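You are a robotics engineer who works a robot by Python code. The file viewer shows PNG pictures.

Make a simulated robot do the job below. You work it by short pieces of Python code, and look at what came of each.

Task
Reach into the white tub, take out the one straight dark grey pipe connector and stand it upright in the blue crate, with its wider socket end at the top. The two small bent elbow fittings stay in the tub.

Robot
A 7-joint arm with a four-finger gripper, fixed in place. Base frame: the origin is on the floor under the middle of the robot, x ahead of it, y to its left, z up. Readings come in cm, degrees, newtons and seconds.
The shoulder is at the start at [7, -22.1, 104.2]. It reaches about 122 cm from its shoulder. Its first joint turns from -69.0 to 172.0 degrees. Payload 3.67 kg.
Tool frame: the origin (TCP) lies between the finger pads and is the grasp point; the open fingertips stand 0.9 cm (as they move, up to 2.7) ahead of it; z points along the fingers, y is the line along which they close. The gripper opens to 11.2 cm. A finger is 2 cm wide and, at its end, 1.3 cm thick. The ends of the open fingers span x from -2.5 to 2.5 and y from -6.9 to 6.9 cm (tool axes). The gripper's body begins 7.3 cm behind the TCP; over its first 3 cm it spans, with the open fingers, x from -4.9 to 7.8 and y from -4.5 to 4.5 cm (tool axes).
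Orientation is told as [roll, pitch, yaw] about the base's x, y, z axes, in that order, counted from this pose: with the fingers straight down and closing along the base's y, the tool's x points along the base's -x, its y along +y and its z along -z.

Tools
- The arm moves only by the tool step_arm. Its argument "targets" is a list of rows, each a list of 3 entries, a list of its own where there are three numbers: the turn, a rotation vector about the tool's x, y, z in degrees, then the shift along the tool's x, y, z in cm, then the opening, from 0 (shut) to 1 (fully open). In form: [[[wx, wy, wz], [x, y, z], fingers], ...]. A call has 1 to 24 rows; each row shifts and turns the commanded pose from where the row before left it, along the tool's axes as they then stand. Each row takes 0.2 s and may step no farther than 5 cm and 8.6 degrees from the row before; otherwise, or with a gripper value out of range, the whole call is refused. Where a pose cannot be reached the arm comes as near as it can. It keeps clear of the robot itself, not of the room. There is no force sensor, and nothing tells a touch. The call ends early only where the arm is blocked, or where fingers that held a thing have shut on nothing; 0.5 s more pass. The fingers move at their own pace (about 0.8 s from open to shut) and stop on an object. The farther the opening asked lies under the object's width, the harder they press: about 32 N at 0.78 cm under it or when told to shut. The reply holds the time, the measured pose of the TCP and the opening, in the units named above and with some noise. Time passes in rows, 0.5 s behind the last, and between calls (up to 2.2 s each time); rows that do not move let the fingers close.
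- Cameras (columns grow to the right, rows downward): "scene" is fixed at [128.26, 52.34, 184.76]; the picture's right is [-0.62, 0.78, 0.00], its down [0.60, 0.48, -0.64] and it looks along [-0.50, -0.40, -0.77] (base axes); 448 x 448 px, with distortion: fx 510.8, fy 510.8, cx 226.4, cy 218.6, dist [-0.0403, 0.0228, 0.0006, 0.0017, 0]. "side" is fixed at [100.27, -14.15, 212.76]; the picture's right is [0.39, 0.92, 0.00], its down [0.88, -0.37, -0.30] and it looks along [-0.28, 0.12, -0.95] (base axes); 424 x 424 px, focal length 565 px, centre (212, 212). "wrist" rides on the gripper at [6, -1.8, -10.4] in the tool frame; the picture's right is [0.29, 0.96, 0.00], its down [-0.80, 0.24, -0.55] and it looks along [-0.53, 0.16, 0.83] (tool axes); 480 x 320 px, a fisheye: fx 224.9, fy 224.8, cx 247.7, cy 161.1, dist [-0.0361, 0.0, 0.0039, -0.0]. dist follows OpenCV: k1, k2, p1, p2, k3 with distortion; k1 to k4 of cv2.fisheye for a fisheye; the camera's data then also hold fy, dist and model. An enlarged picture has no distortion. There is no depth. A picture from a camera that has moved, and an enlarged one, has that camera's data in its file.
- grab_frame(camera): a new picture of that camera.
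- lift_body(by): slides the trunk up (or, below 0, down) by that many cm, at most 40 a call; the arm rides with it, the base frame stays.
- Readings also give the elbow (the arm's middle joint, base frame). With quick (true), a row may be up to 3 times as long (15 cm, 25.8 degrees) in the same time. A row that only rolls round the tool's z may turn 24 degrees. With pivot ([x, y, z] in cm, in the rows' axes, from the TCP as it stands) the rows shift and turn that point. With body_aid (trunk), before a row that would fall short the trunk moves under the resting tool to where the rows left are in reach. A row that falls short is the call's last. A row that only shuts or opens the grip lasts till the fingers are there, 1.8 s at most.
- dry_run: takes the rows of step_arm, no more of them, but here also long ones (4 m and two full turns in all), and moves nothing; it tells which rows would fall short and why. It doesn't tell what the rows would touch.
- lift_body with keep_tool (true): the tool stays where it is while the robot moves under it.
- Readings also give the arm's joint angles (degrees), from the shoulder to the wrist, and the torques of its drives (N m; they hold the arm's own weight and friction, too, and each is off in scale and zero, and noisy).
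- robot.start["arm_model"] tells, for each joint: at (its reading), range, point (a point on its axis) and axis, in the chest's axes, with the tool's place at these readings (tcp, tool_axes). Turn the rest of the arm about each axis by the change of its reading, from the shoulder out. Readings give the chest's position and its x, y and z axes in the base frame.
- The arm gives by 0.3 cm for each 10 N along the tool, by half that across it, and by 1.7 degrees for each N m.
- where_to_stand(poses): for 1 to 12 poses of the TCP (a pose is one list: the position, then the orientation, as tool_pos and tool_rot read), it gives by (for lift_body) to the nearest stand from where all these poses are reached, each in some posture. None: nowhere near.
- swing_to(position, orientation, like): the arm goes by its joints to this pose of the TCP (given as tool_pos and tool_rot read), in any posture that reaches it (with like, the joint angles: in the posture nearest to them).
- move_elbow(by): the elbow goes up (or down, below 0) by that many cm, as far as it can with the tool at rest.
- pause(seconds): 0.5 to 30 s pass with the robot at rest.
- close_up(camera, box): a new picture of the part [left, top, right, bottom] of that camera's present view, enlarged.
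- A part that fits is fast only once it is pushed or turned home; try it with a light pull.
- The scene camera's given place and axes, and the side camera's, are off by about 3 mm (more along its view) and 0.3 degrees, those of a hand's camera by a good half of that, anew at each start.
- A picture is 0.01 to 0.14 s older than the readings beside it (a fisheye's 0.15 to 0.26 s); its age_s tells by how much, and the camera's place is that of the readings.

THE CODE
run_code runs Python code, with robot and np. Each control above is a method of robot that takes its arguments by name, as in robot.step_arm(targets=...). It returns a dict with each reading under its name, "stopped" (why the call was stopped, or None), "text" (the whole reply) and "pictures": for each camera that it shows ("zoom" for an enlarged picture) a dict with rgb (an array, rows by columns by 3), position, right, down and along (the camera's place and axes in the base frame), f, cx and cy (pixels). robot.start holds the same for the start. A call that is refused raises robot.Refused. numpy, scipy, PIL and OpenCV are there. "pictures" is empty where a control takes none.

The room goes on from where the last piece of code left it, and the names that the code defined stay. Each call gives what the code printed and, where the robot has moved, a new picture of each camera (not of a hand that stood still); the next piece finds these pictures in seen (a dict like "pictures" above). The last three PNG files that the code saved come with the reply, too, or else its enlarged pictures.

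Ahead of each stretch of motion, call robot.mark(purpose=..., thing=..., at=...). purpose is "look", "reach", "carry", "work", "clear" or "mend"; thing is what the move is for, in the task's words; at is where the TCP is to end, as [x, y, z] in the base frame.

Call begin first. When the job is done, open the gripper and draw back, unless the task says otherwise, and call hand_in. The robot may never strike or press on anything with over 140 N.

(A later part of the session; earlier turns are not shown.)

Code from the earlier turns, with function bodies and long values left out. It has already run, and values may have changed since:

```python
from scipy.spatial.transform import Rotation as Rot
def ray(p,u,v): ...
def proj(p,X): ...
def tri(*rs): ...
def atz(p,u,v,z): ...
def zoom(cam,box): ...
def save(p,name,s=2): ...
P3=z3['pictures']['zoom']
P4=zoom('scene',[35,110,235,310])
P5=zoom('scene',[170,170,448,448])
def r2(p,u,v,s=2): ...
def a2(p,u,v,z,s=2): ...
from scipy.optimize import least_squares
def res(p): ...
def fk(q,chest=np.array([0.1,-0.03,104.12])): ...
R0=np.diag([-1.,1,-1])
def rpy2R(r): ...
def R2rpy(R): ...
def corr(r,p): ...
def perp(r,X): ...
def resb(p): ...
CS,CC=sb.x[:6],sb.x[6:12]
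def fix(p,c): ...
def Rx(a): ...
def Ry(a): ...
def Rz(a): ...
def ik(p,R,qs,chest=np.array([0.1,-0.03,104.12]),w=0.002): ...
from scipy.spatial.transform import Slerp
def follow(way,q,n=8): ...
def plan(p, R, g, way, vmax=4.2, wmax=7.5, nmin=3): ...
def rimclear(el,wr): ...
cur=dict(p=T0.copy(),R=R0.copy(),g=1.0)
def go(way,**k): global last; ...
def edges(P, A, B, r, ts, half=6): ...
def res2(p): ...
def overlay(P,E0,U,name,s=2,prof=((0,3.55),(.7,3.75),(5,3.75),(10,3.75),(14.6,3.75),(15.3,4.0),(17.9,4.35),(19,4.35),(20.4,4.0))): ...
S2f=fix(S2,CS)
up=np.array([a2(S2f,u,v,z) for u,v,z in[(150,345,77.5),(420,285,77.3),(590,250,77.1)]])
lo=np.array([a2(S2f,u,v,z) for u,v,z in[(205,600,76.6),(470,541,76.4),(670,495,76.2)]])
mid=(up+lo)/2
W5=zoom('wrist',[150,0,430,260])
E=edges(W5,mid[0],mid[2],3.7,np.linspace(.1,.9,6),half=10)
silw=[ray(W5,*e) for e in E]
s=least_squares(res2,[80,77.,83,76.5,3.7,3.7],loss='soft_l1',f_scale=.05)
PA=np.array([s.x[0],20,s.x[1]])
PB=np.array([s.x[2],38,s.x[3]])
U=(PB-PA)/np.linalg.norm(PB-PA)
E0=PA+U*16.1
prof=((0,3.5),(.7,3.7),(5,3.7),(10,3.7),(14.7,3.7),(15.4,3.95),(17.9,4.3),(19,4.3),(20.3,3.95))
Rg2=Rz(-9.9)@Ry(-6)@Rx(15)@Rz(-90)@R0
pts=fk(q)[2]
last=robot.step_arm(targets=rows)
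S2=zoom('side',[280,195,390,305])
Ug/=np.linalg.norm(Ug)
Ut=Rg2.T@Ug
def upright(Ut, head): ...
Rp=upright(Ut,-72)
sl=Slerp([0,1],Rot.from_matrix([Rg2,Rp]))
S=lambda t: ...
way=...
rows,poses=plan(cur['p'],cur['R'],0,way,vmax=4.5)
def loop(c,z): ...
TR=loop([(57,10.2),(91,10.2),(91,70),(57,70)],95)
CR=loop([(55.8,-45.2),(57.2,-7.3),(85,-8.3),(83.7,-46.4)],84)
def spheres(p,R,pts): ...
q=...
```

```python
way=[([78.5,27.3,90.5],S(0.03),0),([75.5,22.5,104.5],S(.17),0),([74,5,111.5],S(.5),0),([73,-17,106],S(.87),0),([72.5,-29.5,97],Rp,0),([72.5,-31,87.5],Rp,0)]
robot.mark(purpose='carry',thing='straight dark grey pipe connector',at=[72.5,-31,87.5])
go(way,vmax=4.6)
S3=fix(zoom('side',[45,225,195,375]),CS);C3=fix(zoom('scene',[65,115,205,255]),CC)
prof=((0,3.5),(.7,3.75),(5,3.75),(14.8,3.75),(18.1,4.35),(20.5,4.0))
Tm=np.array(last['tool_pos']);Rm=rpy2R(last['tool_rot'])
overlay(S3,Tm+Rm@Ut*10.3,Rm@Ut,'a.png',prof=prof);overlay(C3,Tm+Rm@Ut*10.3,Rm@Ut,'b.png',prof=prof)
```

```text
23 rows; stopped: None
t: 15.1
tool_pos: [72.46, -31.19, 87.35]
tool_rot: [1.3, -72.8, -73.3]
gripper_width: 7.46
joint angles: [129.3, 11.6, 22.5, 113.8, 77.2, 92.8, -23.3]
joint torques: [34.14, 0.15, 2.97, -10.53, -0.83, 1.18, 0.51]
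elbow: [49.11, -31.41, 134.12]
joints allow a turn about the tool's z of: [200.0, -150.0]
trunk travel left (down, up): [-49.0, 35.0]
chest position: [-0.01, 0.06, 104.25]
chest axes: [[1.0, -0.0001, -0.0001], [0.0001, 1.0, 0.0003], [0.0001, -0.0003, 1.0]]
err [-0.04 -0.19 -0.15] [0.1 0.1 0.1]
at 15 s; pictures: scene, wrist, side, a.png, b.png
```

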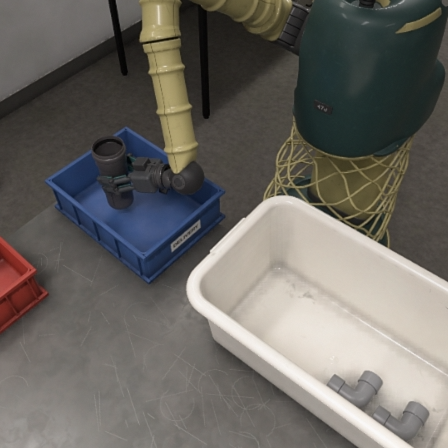

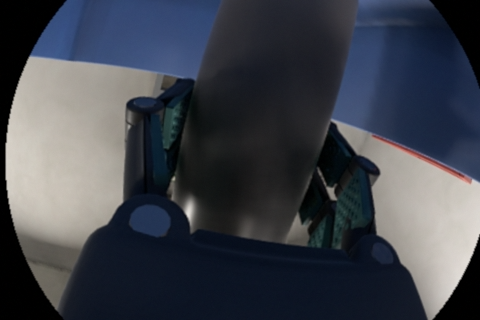

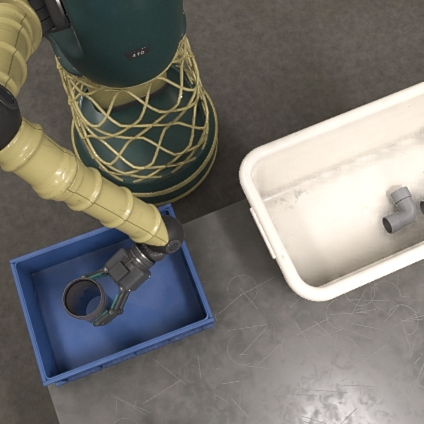

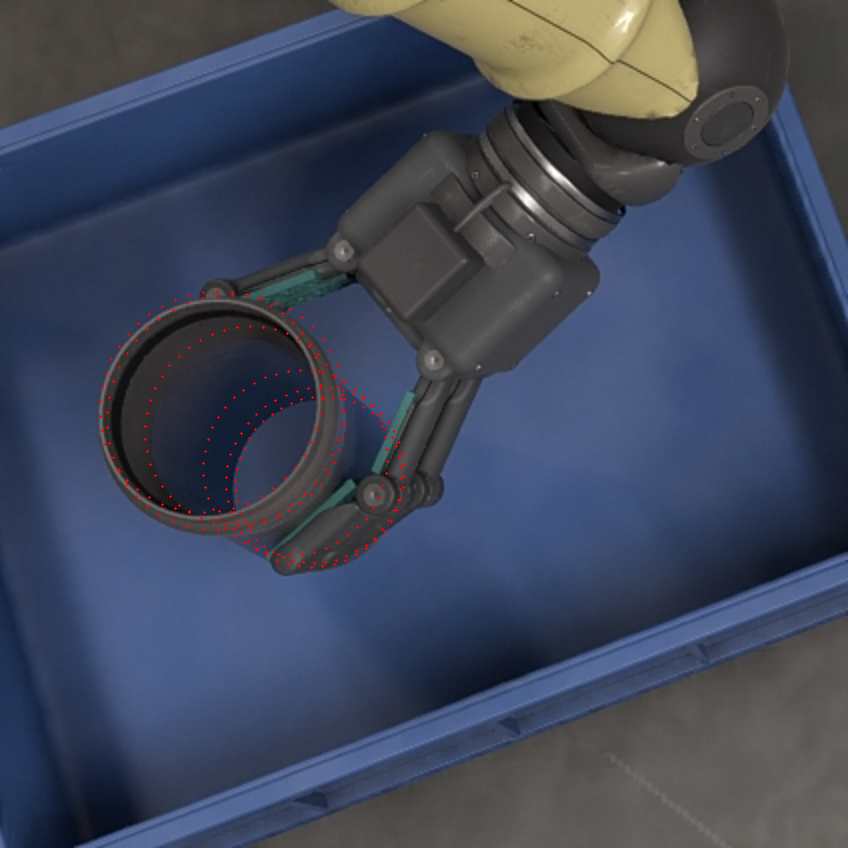

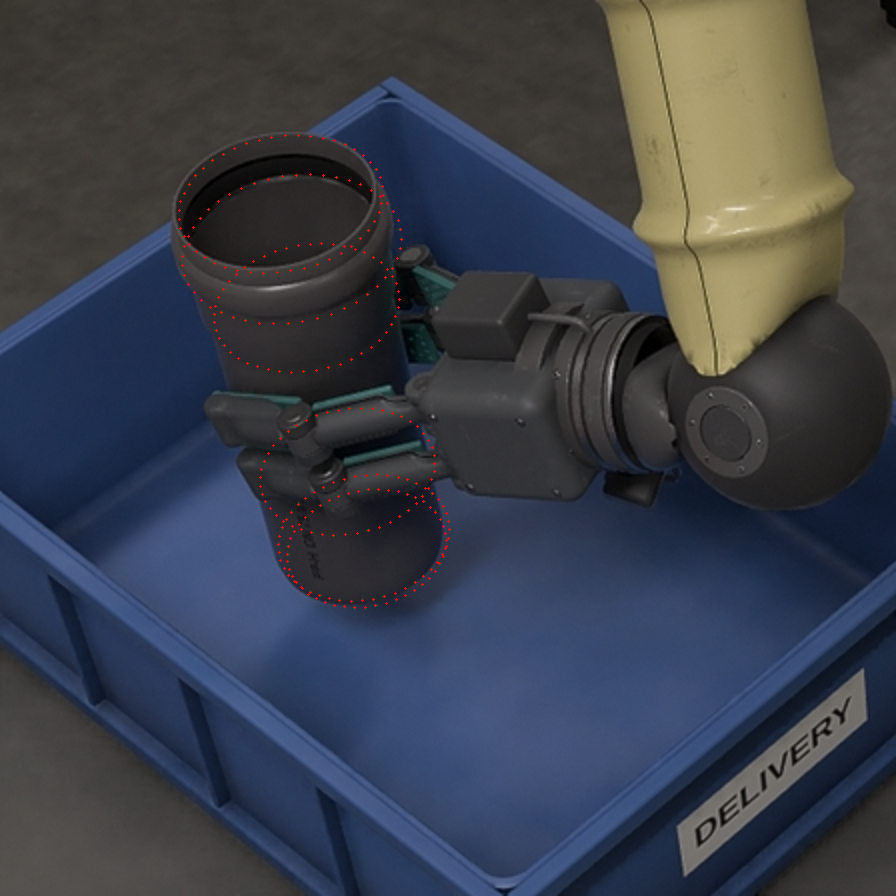

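```python
W6=zoom('wrist',[40,0,240,130]);W7=zoom('wrist',[320,0,470,150]);S4=fix(zoom('side',[0,245,145,390]),CS)
save(W6,'a.png');save(W7,'b.png');save(S4,'c.png');print(W6['position'])
```

```text
[ 67.11 -20.47  84.64]
at 15 s; pictures: a.png, b.png, c.png
```

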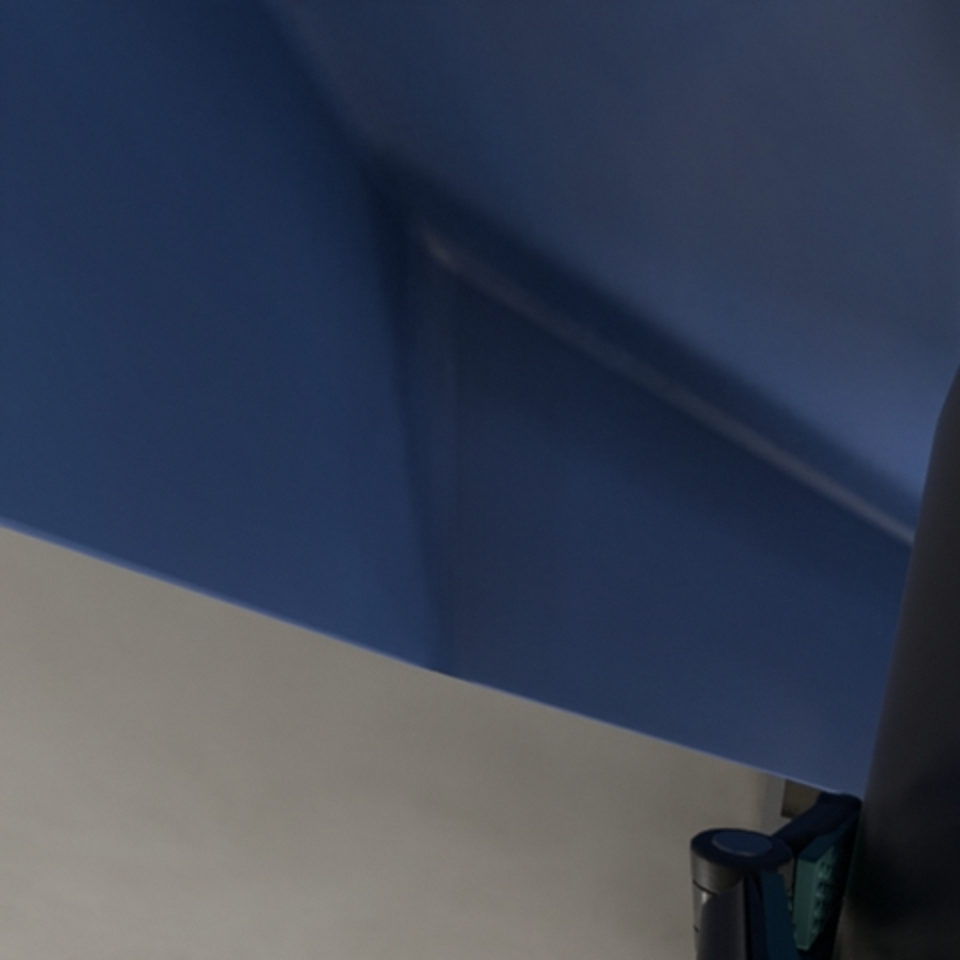

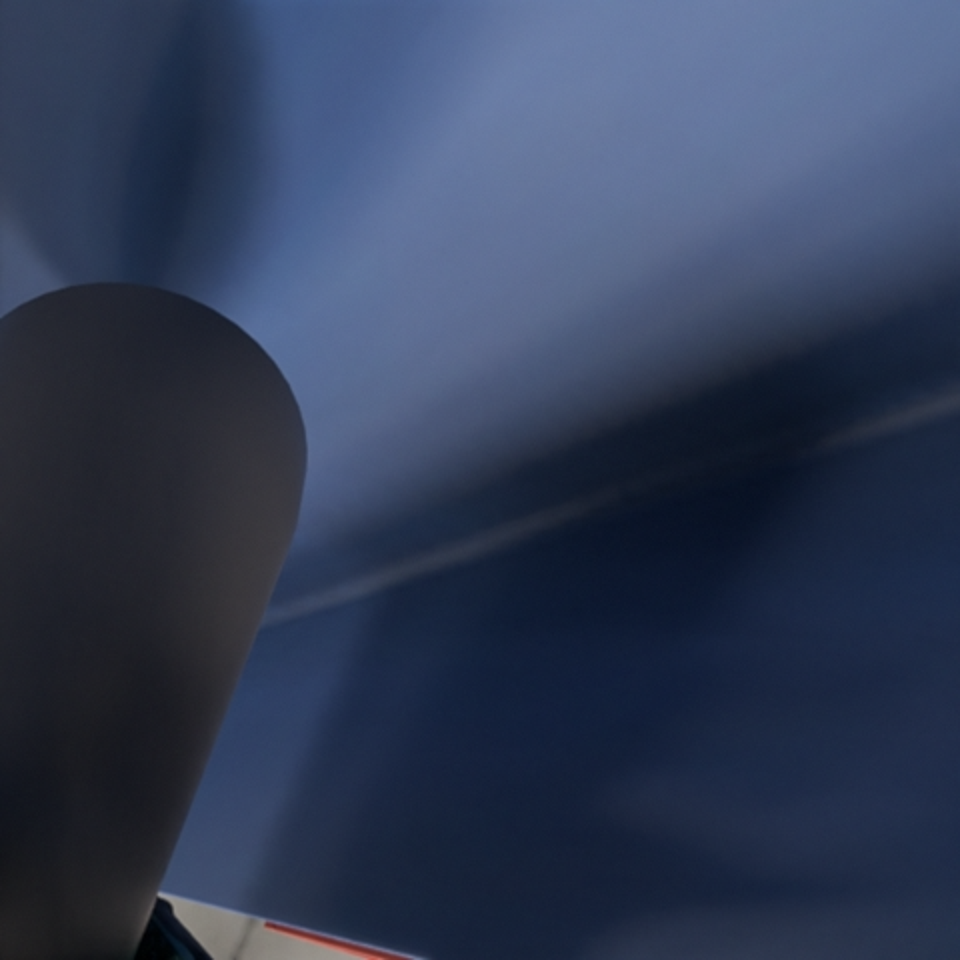

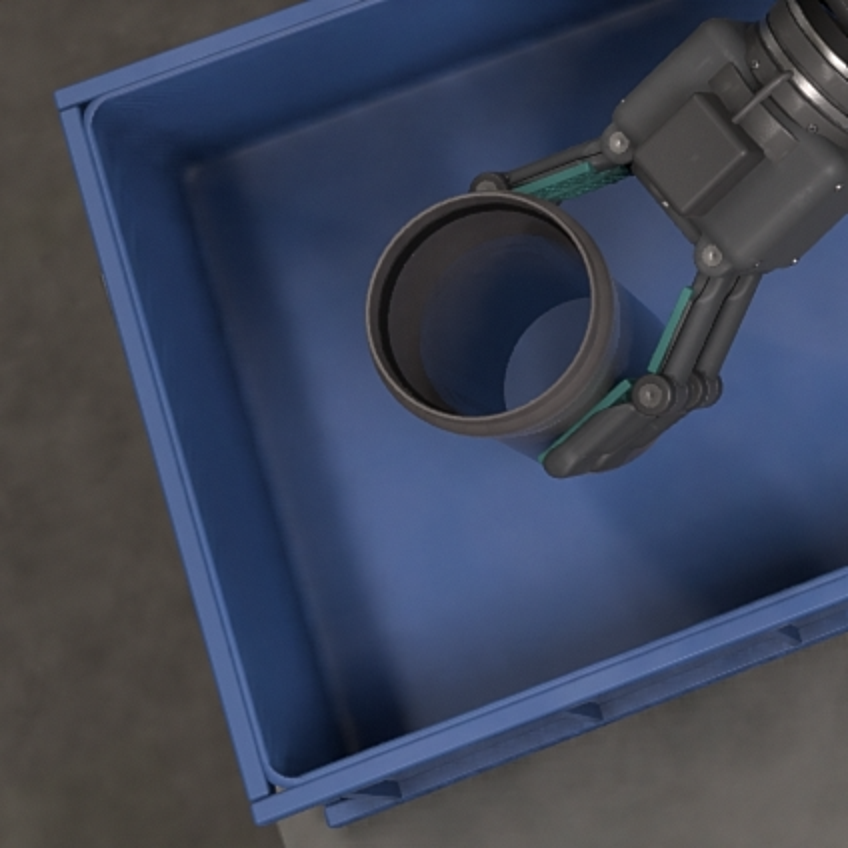

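```python
print(tri(r2(W6,437,250),r2(S4,192,170)))
for z in(73.2,73.6,74,74.4):print(z,a2(W6,750,437,z),a2(W6,900,535,z),'|',a2(W7,450,555,z),a2(W7,900,420,z),'| side',a2(S4,245,410,z),a2(S4,290,560,z))
print('inner top',a2(S4,400,743,84.6),a2(S4,800,587,84.6),a2(S4,175,440,84.6))
P3f=fix(P3,CS);P4f=fix(P4,CC)
print('table scratch',tri(r2(P3f,662,722),r2(P4f,257,767)),tri(r2(P3f,528,805),r2(P4f,128,695)),tri(r2(P3f,565,640),r2(P4f,302,652)))
overlay(W7,Tm+Rm@Ut*10.3,Rm@Ut,'a.png',prof=prof[:3])
```

```text
(array([ 56.54, -44.47,  73.06]), [0.01, 0.01])
73.2 [ 64.56 -44.26  73.2 ] [ 70.3  -44.88  73.2 ] | [ 83.12 -30.86  73.2 ] [ 83.77 -24.8   73.2 ] | side [ 67.22 -45.47  73.2 ] [ 73.82 -45.64  73.2 ]
73.6 [ 64.65 -43.43  73.6 ] [ 70.19 -44.03  73.6 ] | [ 82.56 -30.49  73.6 ] [ 83.19 -24.65  73.6 ] | side [ 67.32 -45.38  73.6 ] [ 73.9  -45.55  73.6 ]
74 [ 64.74 -42.6   74.  ] [ 70.08 -43.17  74.  ] | [ 82.   -30.13  74.  ] [ 82.6 -24.5  74. ] | side [ 67.41 -45.29  74.  ] [ 73.98 -45.46  74.  ]
74.4 [ 64.83 -41.77  74.4 ] [ 69.97 -42.32  74.4 ] | [ 81.44 -29.77  74.4 ] [ 82.02 -24.35  74.4 ] | side [ 67.51 -45.2   74.4 ] [ 74.05 -45.37  74.4 ]
inner top [ 83.97 -41.36  84.6 ] [ 84.48 -25.62  84.6 ] [ 69.97 -45.73  84.6 ]
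table scratch (array([ 94.67, -20.27,  72.61]), [0.02, 0.02]) (array([ 96.07, -30.02,  72.74]), [0.06, 0.06]) (array([ 87.5 , -24.17,  72.87]), [0.06, 0.06])
at 15 s; pictures: a.png
```

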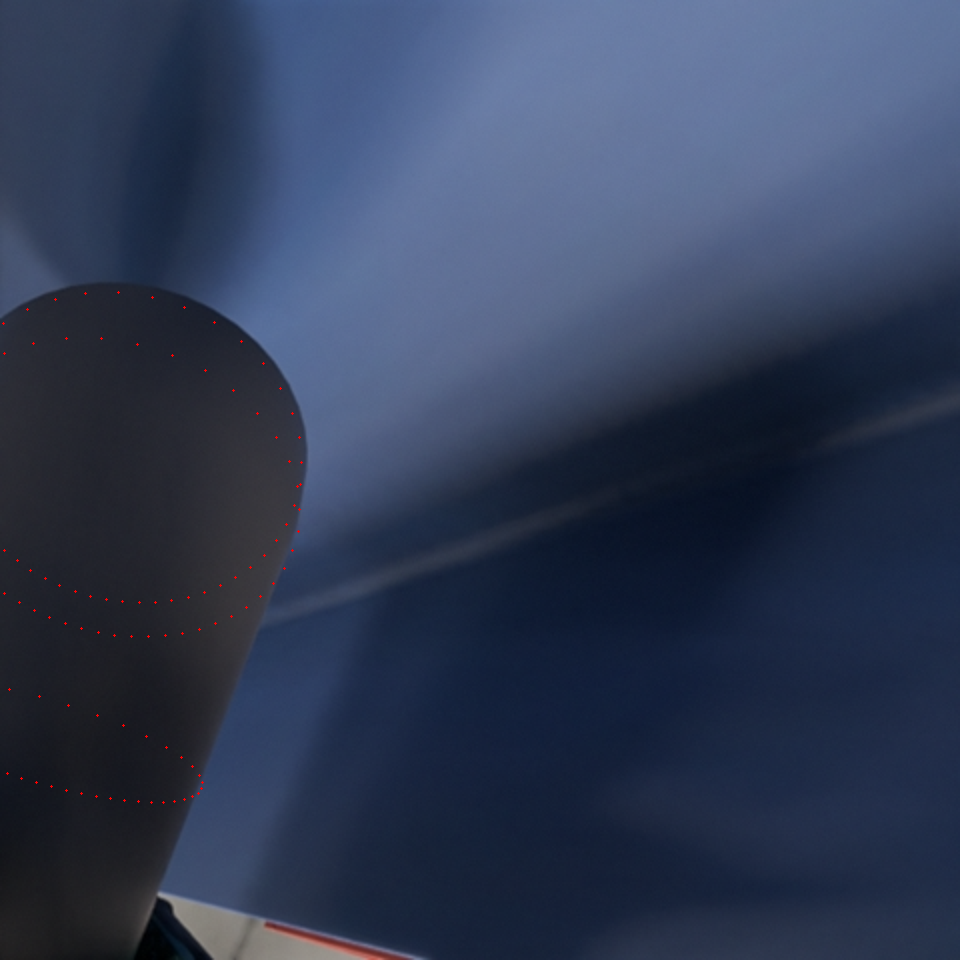

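```python
robot.mark(purpose='carry',thing='straight dark grey pipe connector',at=[72.5,-32,83.3])
go([([72.5,-32,84.5],Rp,0),([72.5,-32,83.3],Rp,0)],vmax=1.0)
W7=zoom('wrist',[320,0,470,150]);C3=fix(zoom('scene',[75,130,175,230]),CC);save(W7,'a.png',1.5);save(C3,'b.png')
```

```text
7 rows; stopped: None
t: 16.9
tool_pos: [72.51, -32.06, 83.38]
tool_rot: [1.2, -72.8, -73.2]
gripper_width: 7.46
joint angles: [125.5, 11.7, 21.6, 112.8, 75.2, 92.4, -20.8]
joint torques: [35.16, 0.26, 2.69, -8.93, -0.73, 1.18, 0.42]
elbow: [50.71, -31.49, 131.15]
joints allow a turn about the tool's z of: [200.0, -150.0]
trunk travel left (down, up): [-49.0, 35.0]
chest position: [-0.0, -0.06, 104.21]
chest axes: [[1.0, 0.0, -0.0001], [0.0, 1.0, 0.0002], [0.0001, -0.0002, 1.0]]
err [ 0.01 -0.06  0.08] [0.1 0.1 0.1]
at 17 s; pictures: scene, wrist, side, a.png, b.png
```

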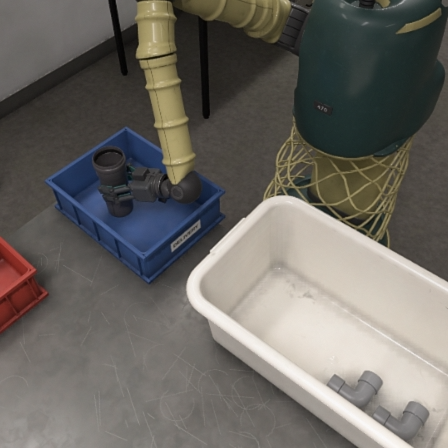

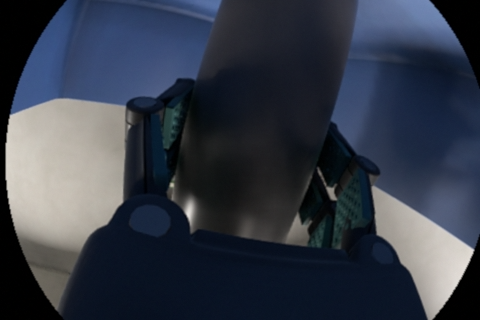

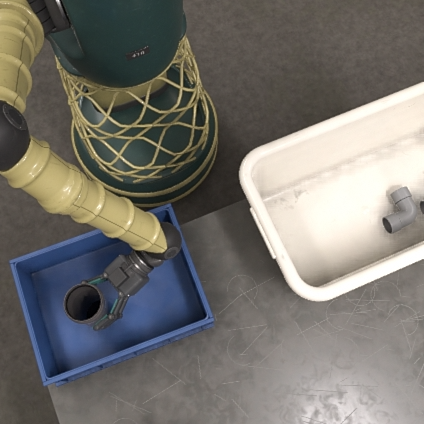

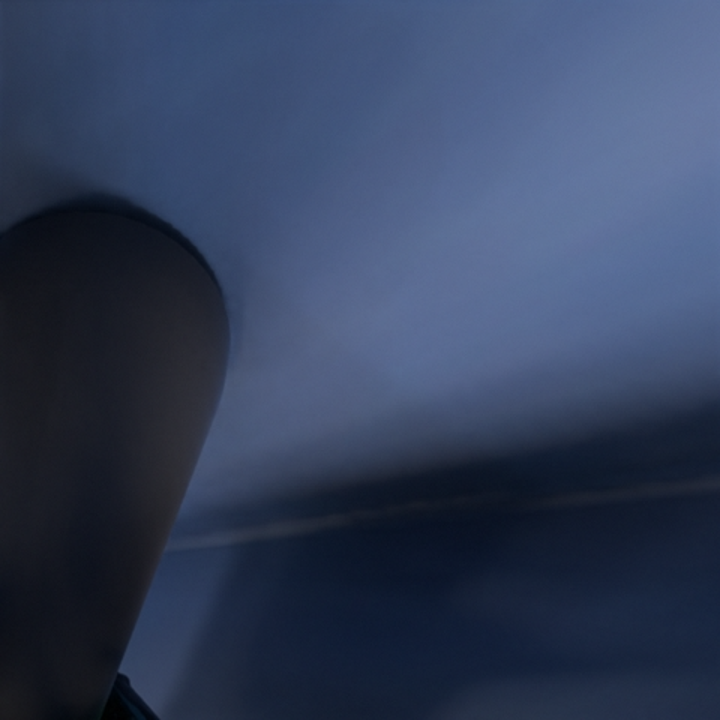

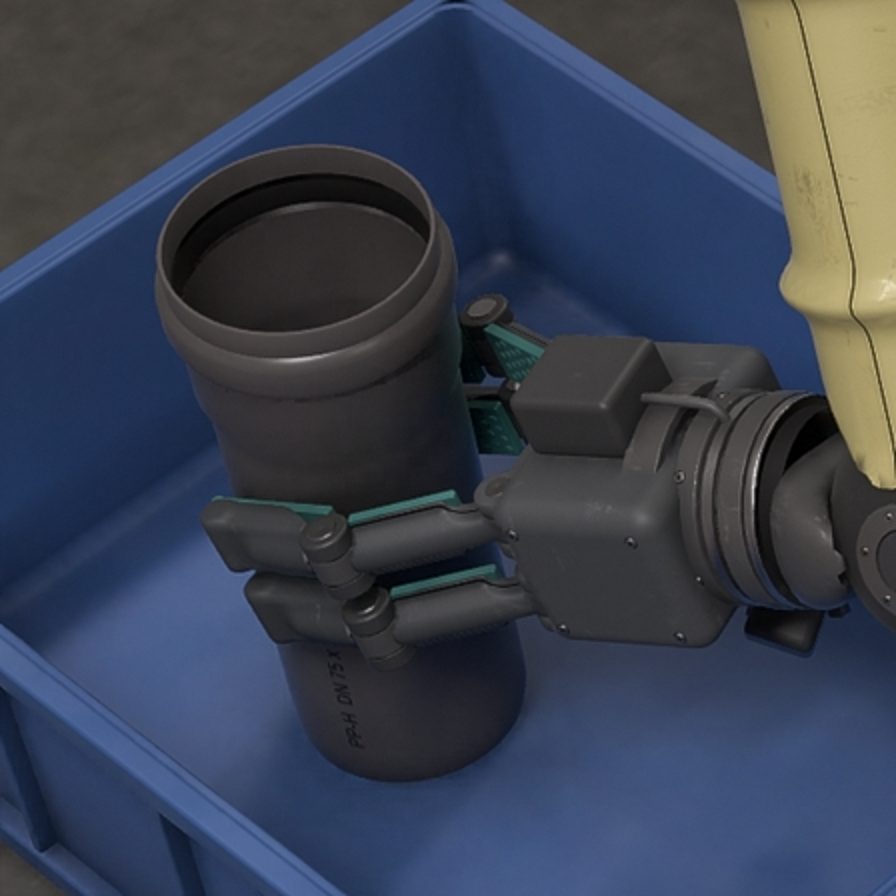

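```python
robot.mark(purpose='carry',thing='straight dark grey pipe connector',at=[72.5,-32,82.95])
go([([72.5,-32,82.95],Rp,0)],vmax=1.0,nmin=2)
W7=zoom('wrist',[320,0,470,150]);save(W7,'a.png',1.5)
```

```text
2 rows; stopped: None
t: 17.5
tool_pos: [72.56, -32.02, 83.12]
tool_rot: [1.3, -72.9, -73.3]
gripper_width: 7.46
joint angles: [125.2, 11.6, 21.5, 112.6, 75.2, 92.4, -20.5]
joint torques: [32.38, 0.29, 2.05, -8.87, -0.71, 0.49, 0.48]
elbow: [50.76, -31.27, 130.63]
joints allow a turn about the tool's z of: [200.0, -150.0]
trunk travel left (down, up): [-49.0, 35.0]
chest position: [-0.02, -0.06, 104.21]
chest axes: [[1.0, 0.0, 0.0], [0.0, 1.0, 0.0001], [0.0, -0.0001, 1.0]]
err [ 0.06 -0.02  0.17] [0.1 0.1 0.1]
at 18 s; pictures: scene, wrist, side, a.png
```

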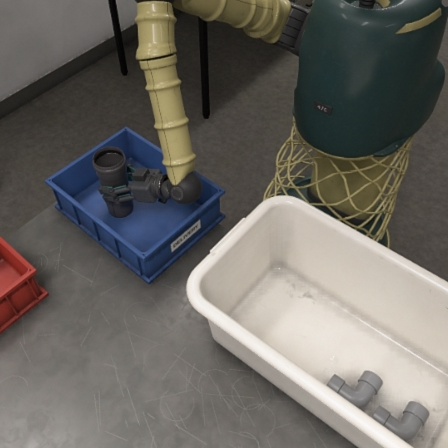

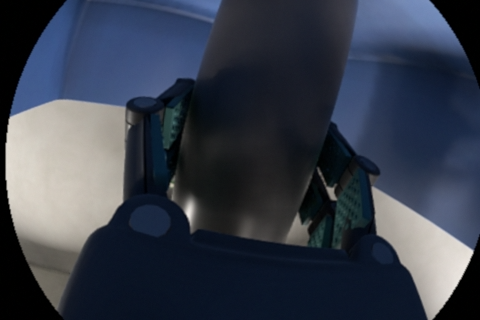

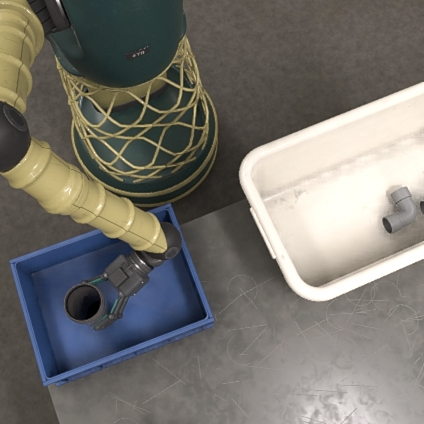

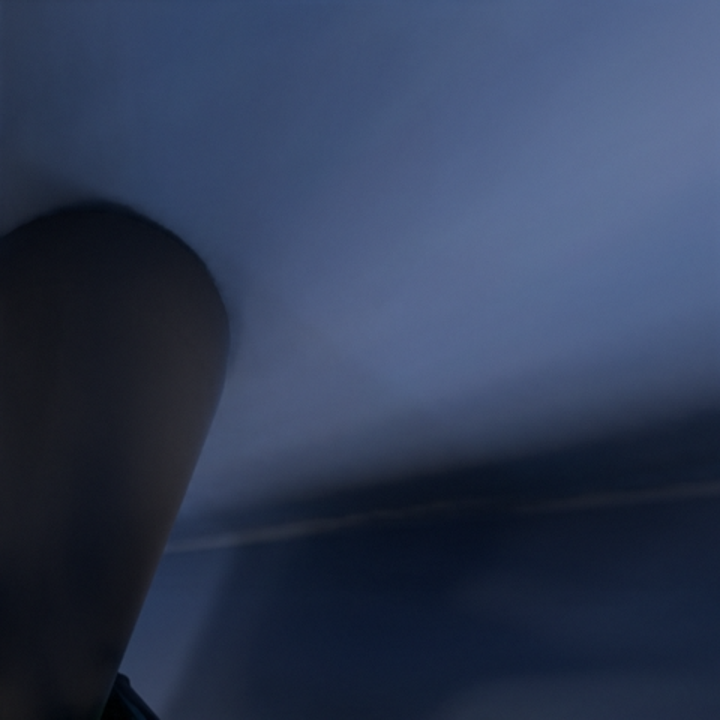

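```python
robot.mark(purpose='clear',thing='straight dark grey pipe connector',at=[67.5,-17,103])
rows,poses=plan(cur['p'],cur['R'],1,[([70,-24.3,89.5],Rp,1),([67.5,-17,103],Rp,1)],vmax=3.5)
rows=[[[0,0,0],[0,0,0],1.0]]+rows
last=robot.step_arm(targets=rows);cur.update(p=np.array(poses[-1][0]),R=poses[-1][1],g=1.0)
print(last['stopped'],last['text'])
C3=fix(zoom('scene',[60,115,200,255]),CC);S3=fix(zoom('side',[20,225,170,375]),CS)
overlay(C3,np.array([72.56,-32.1,72.7]),np.array([0,0,-1.]),'a.png',prof=prof);overlay(S3,np.array([72.56,-32.1,72.7]),np.array([0,0,-1.]),'b.png',prof=prof)
P5b=zoom('scene',[170,170,448,448]);save(np.hstack([P5['rgb'],P5b['rgb']]),'c.png',1.5)
```

```text
None t: 20.6
tool_pos: [67.49, -17.02, 102.94]
tool_rot: [1.2, -72.9, -73.2]
gripper_width: 11.16
joint angles: [145.0, 1.0, 32.3, 115.3, 96.3, 95.9, -31.1]
joint torques: [28.28, 6.75, 1.5, -14.0, -0.98, 0.94, 0.53]
elbow: [39.52, -20.93, 145.15]
joints allow a turn about the tool's z of: [200.0, -140.0]
trunk travel left (down, up): [-49.0, 35.0]
chest position: [0.01, -0.09, 104.22]
chest axes: [[1.0, 0.0, -0.0003], [0.0, 1.0, 0.0005], [0.0003, -0.0005, 1.0]]
at 21 s; pictures: scene, wrist, side, a.png, b.png, c.png
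```

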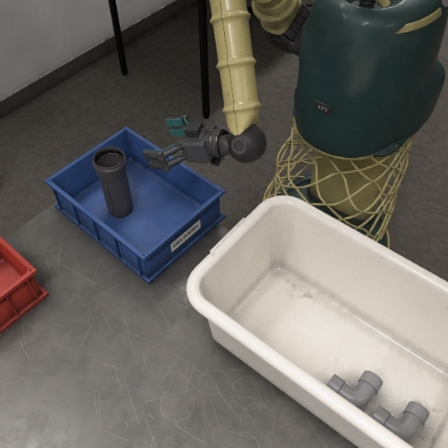

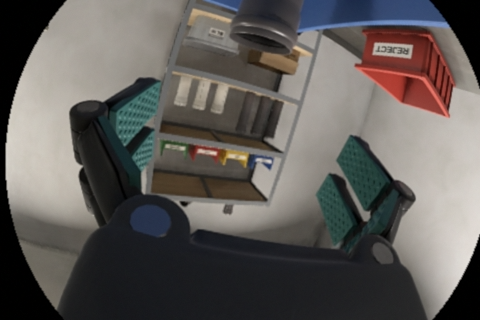

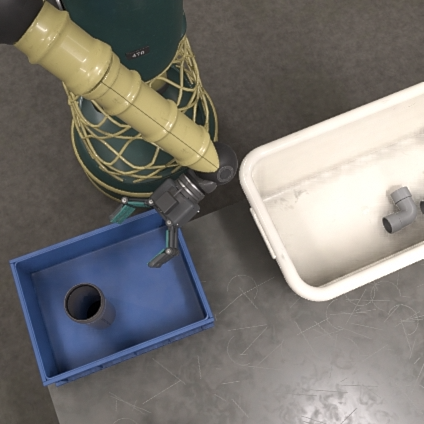

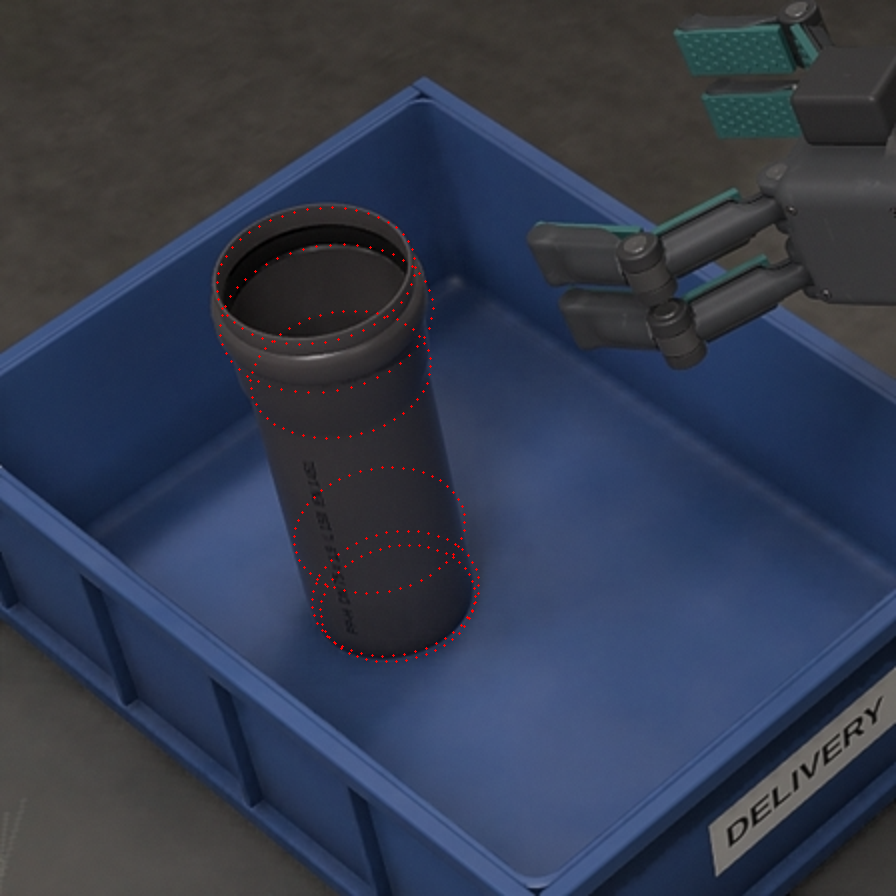

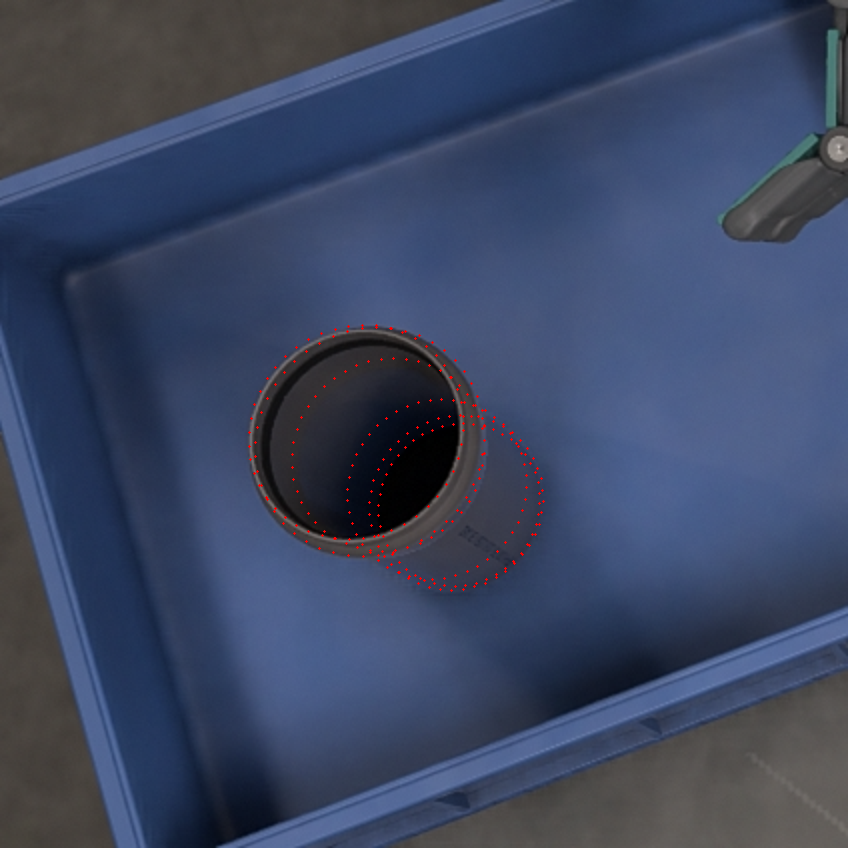

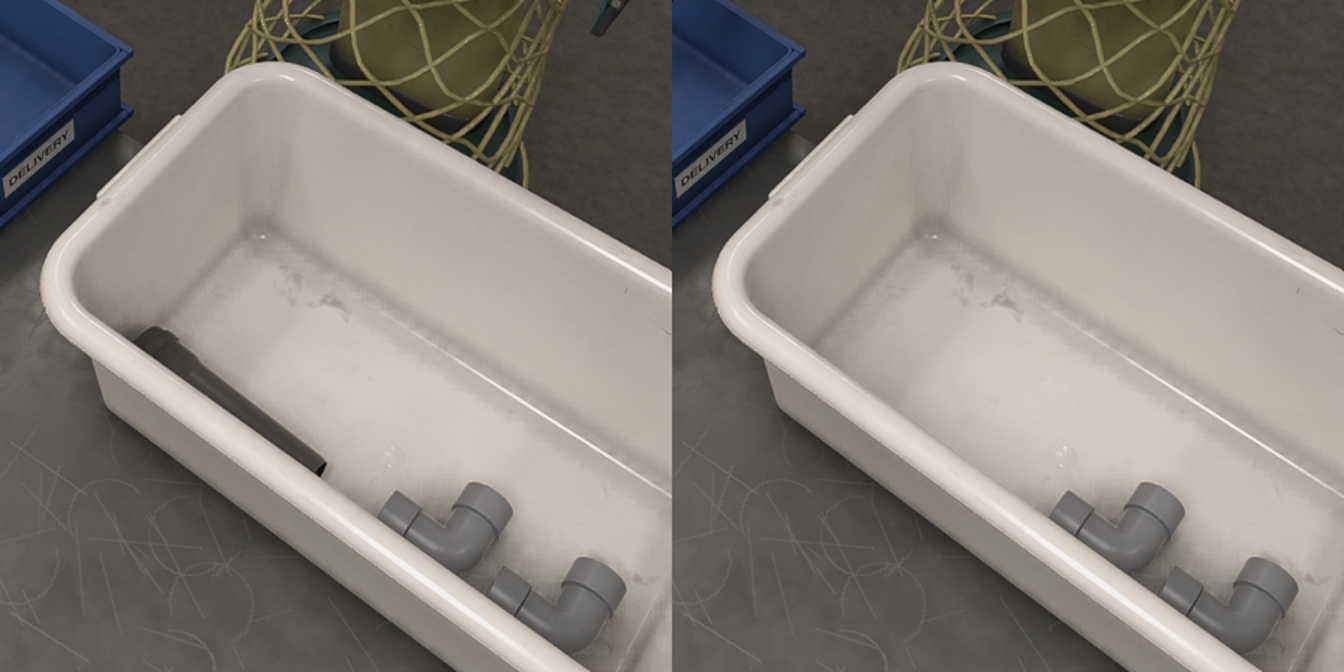

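Request:
hand_in()

```text
Handed in.
```

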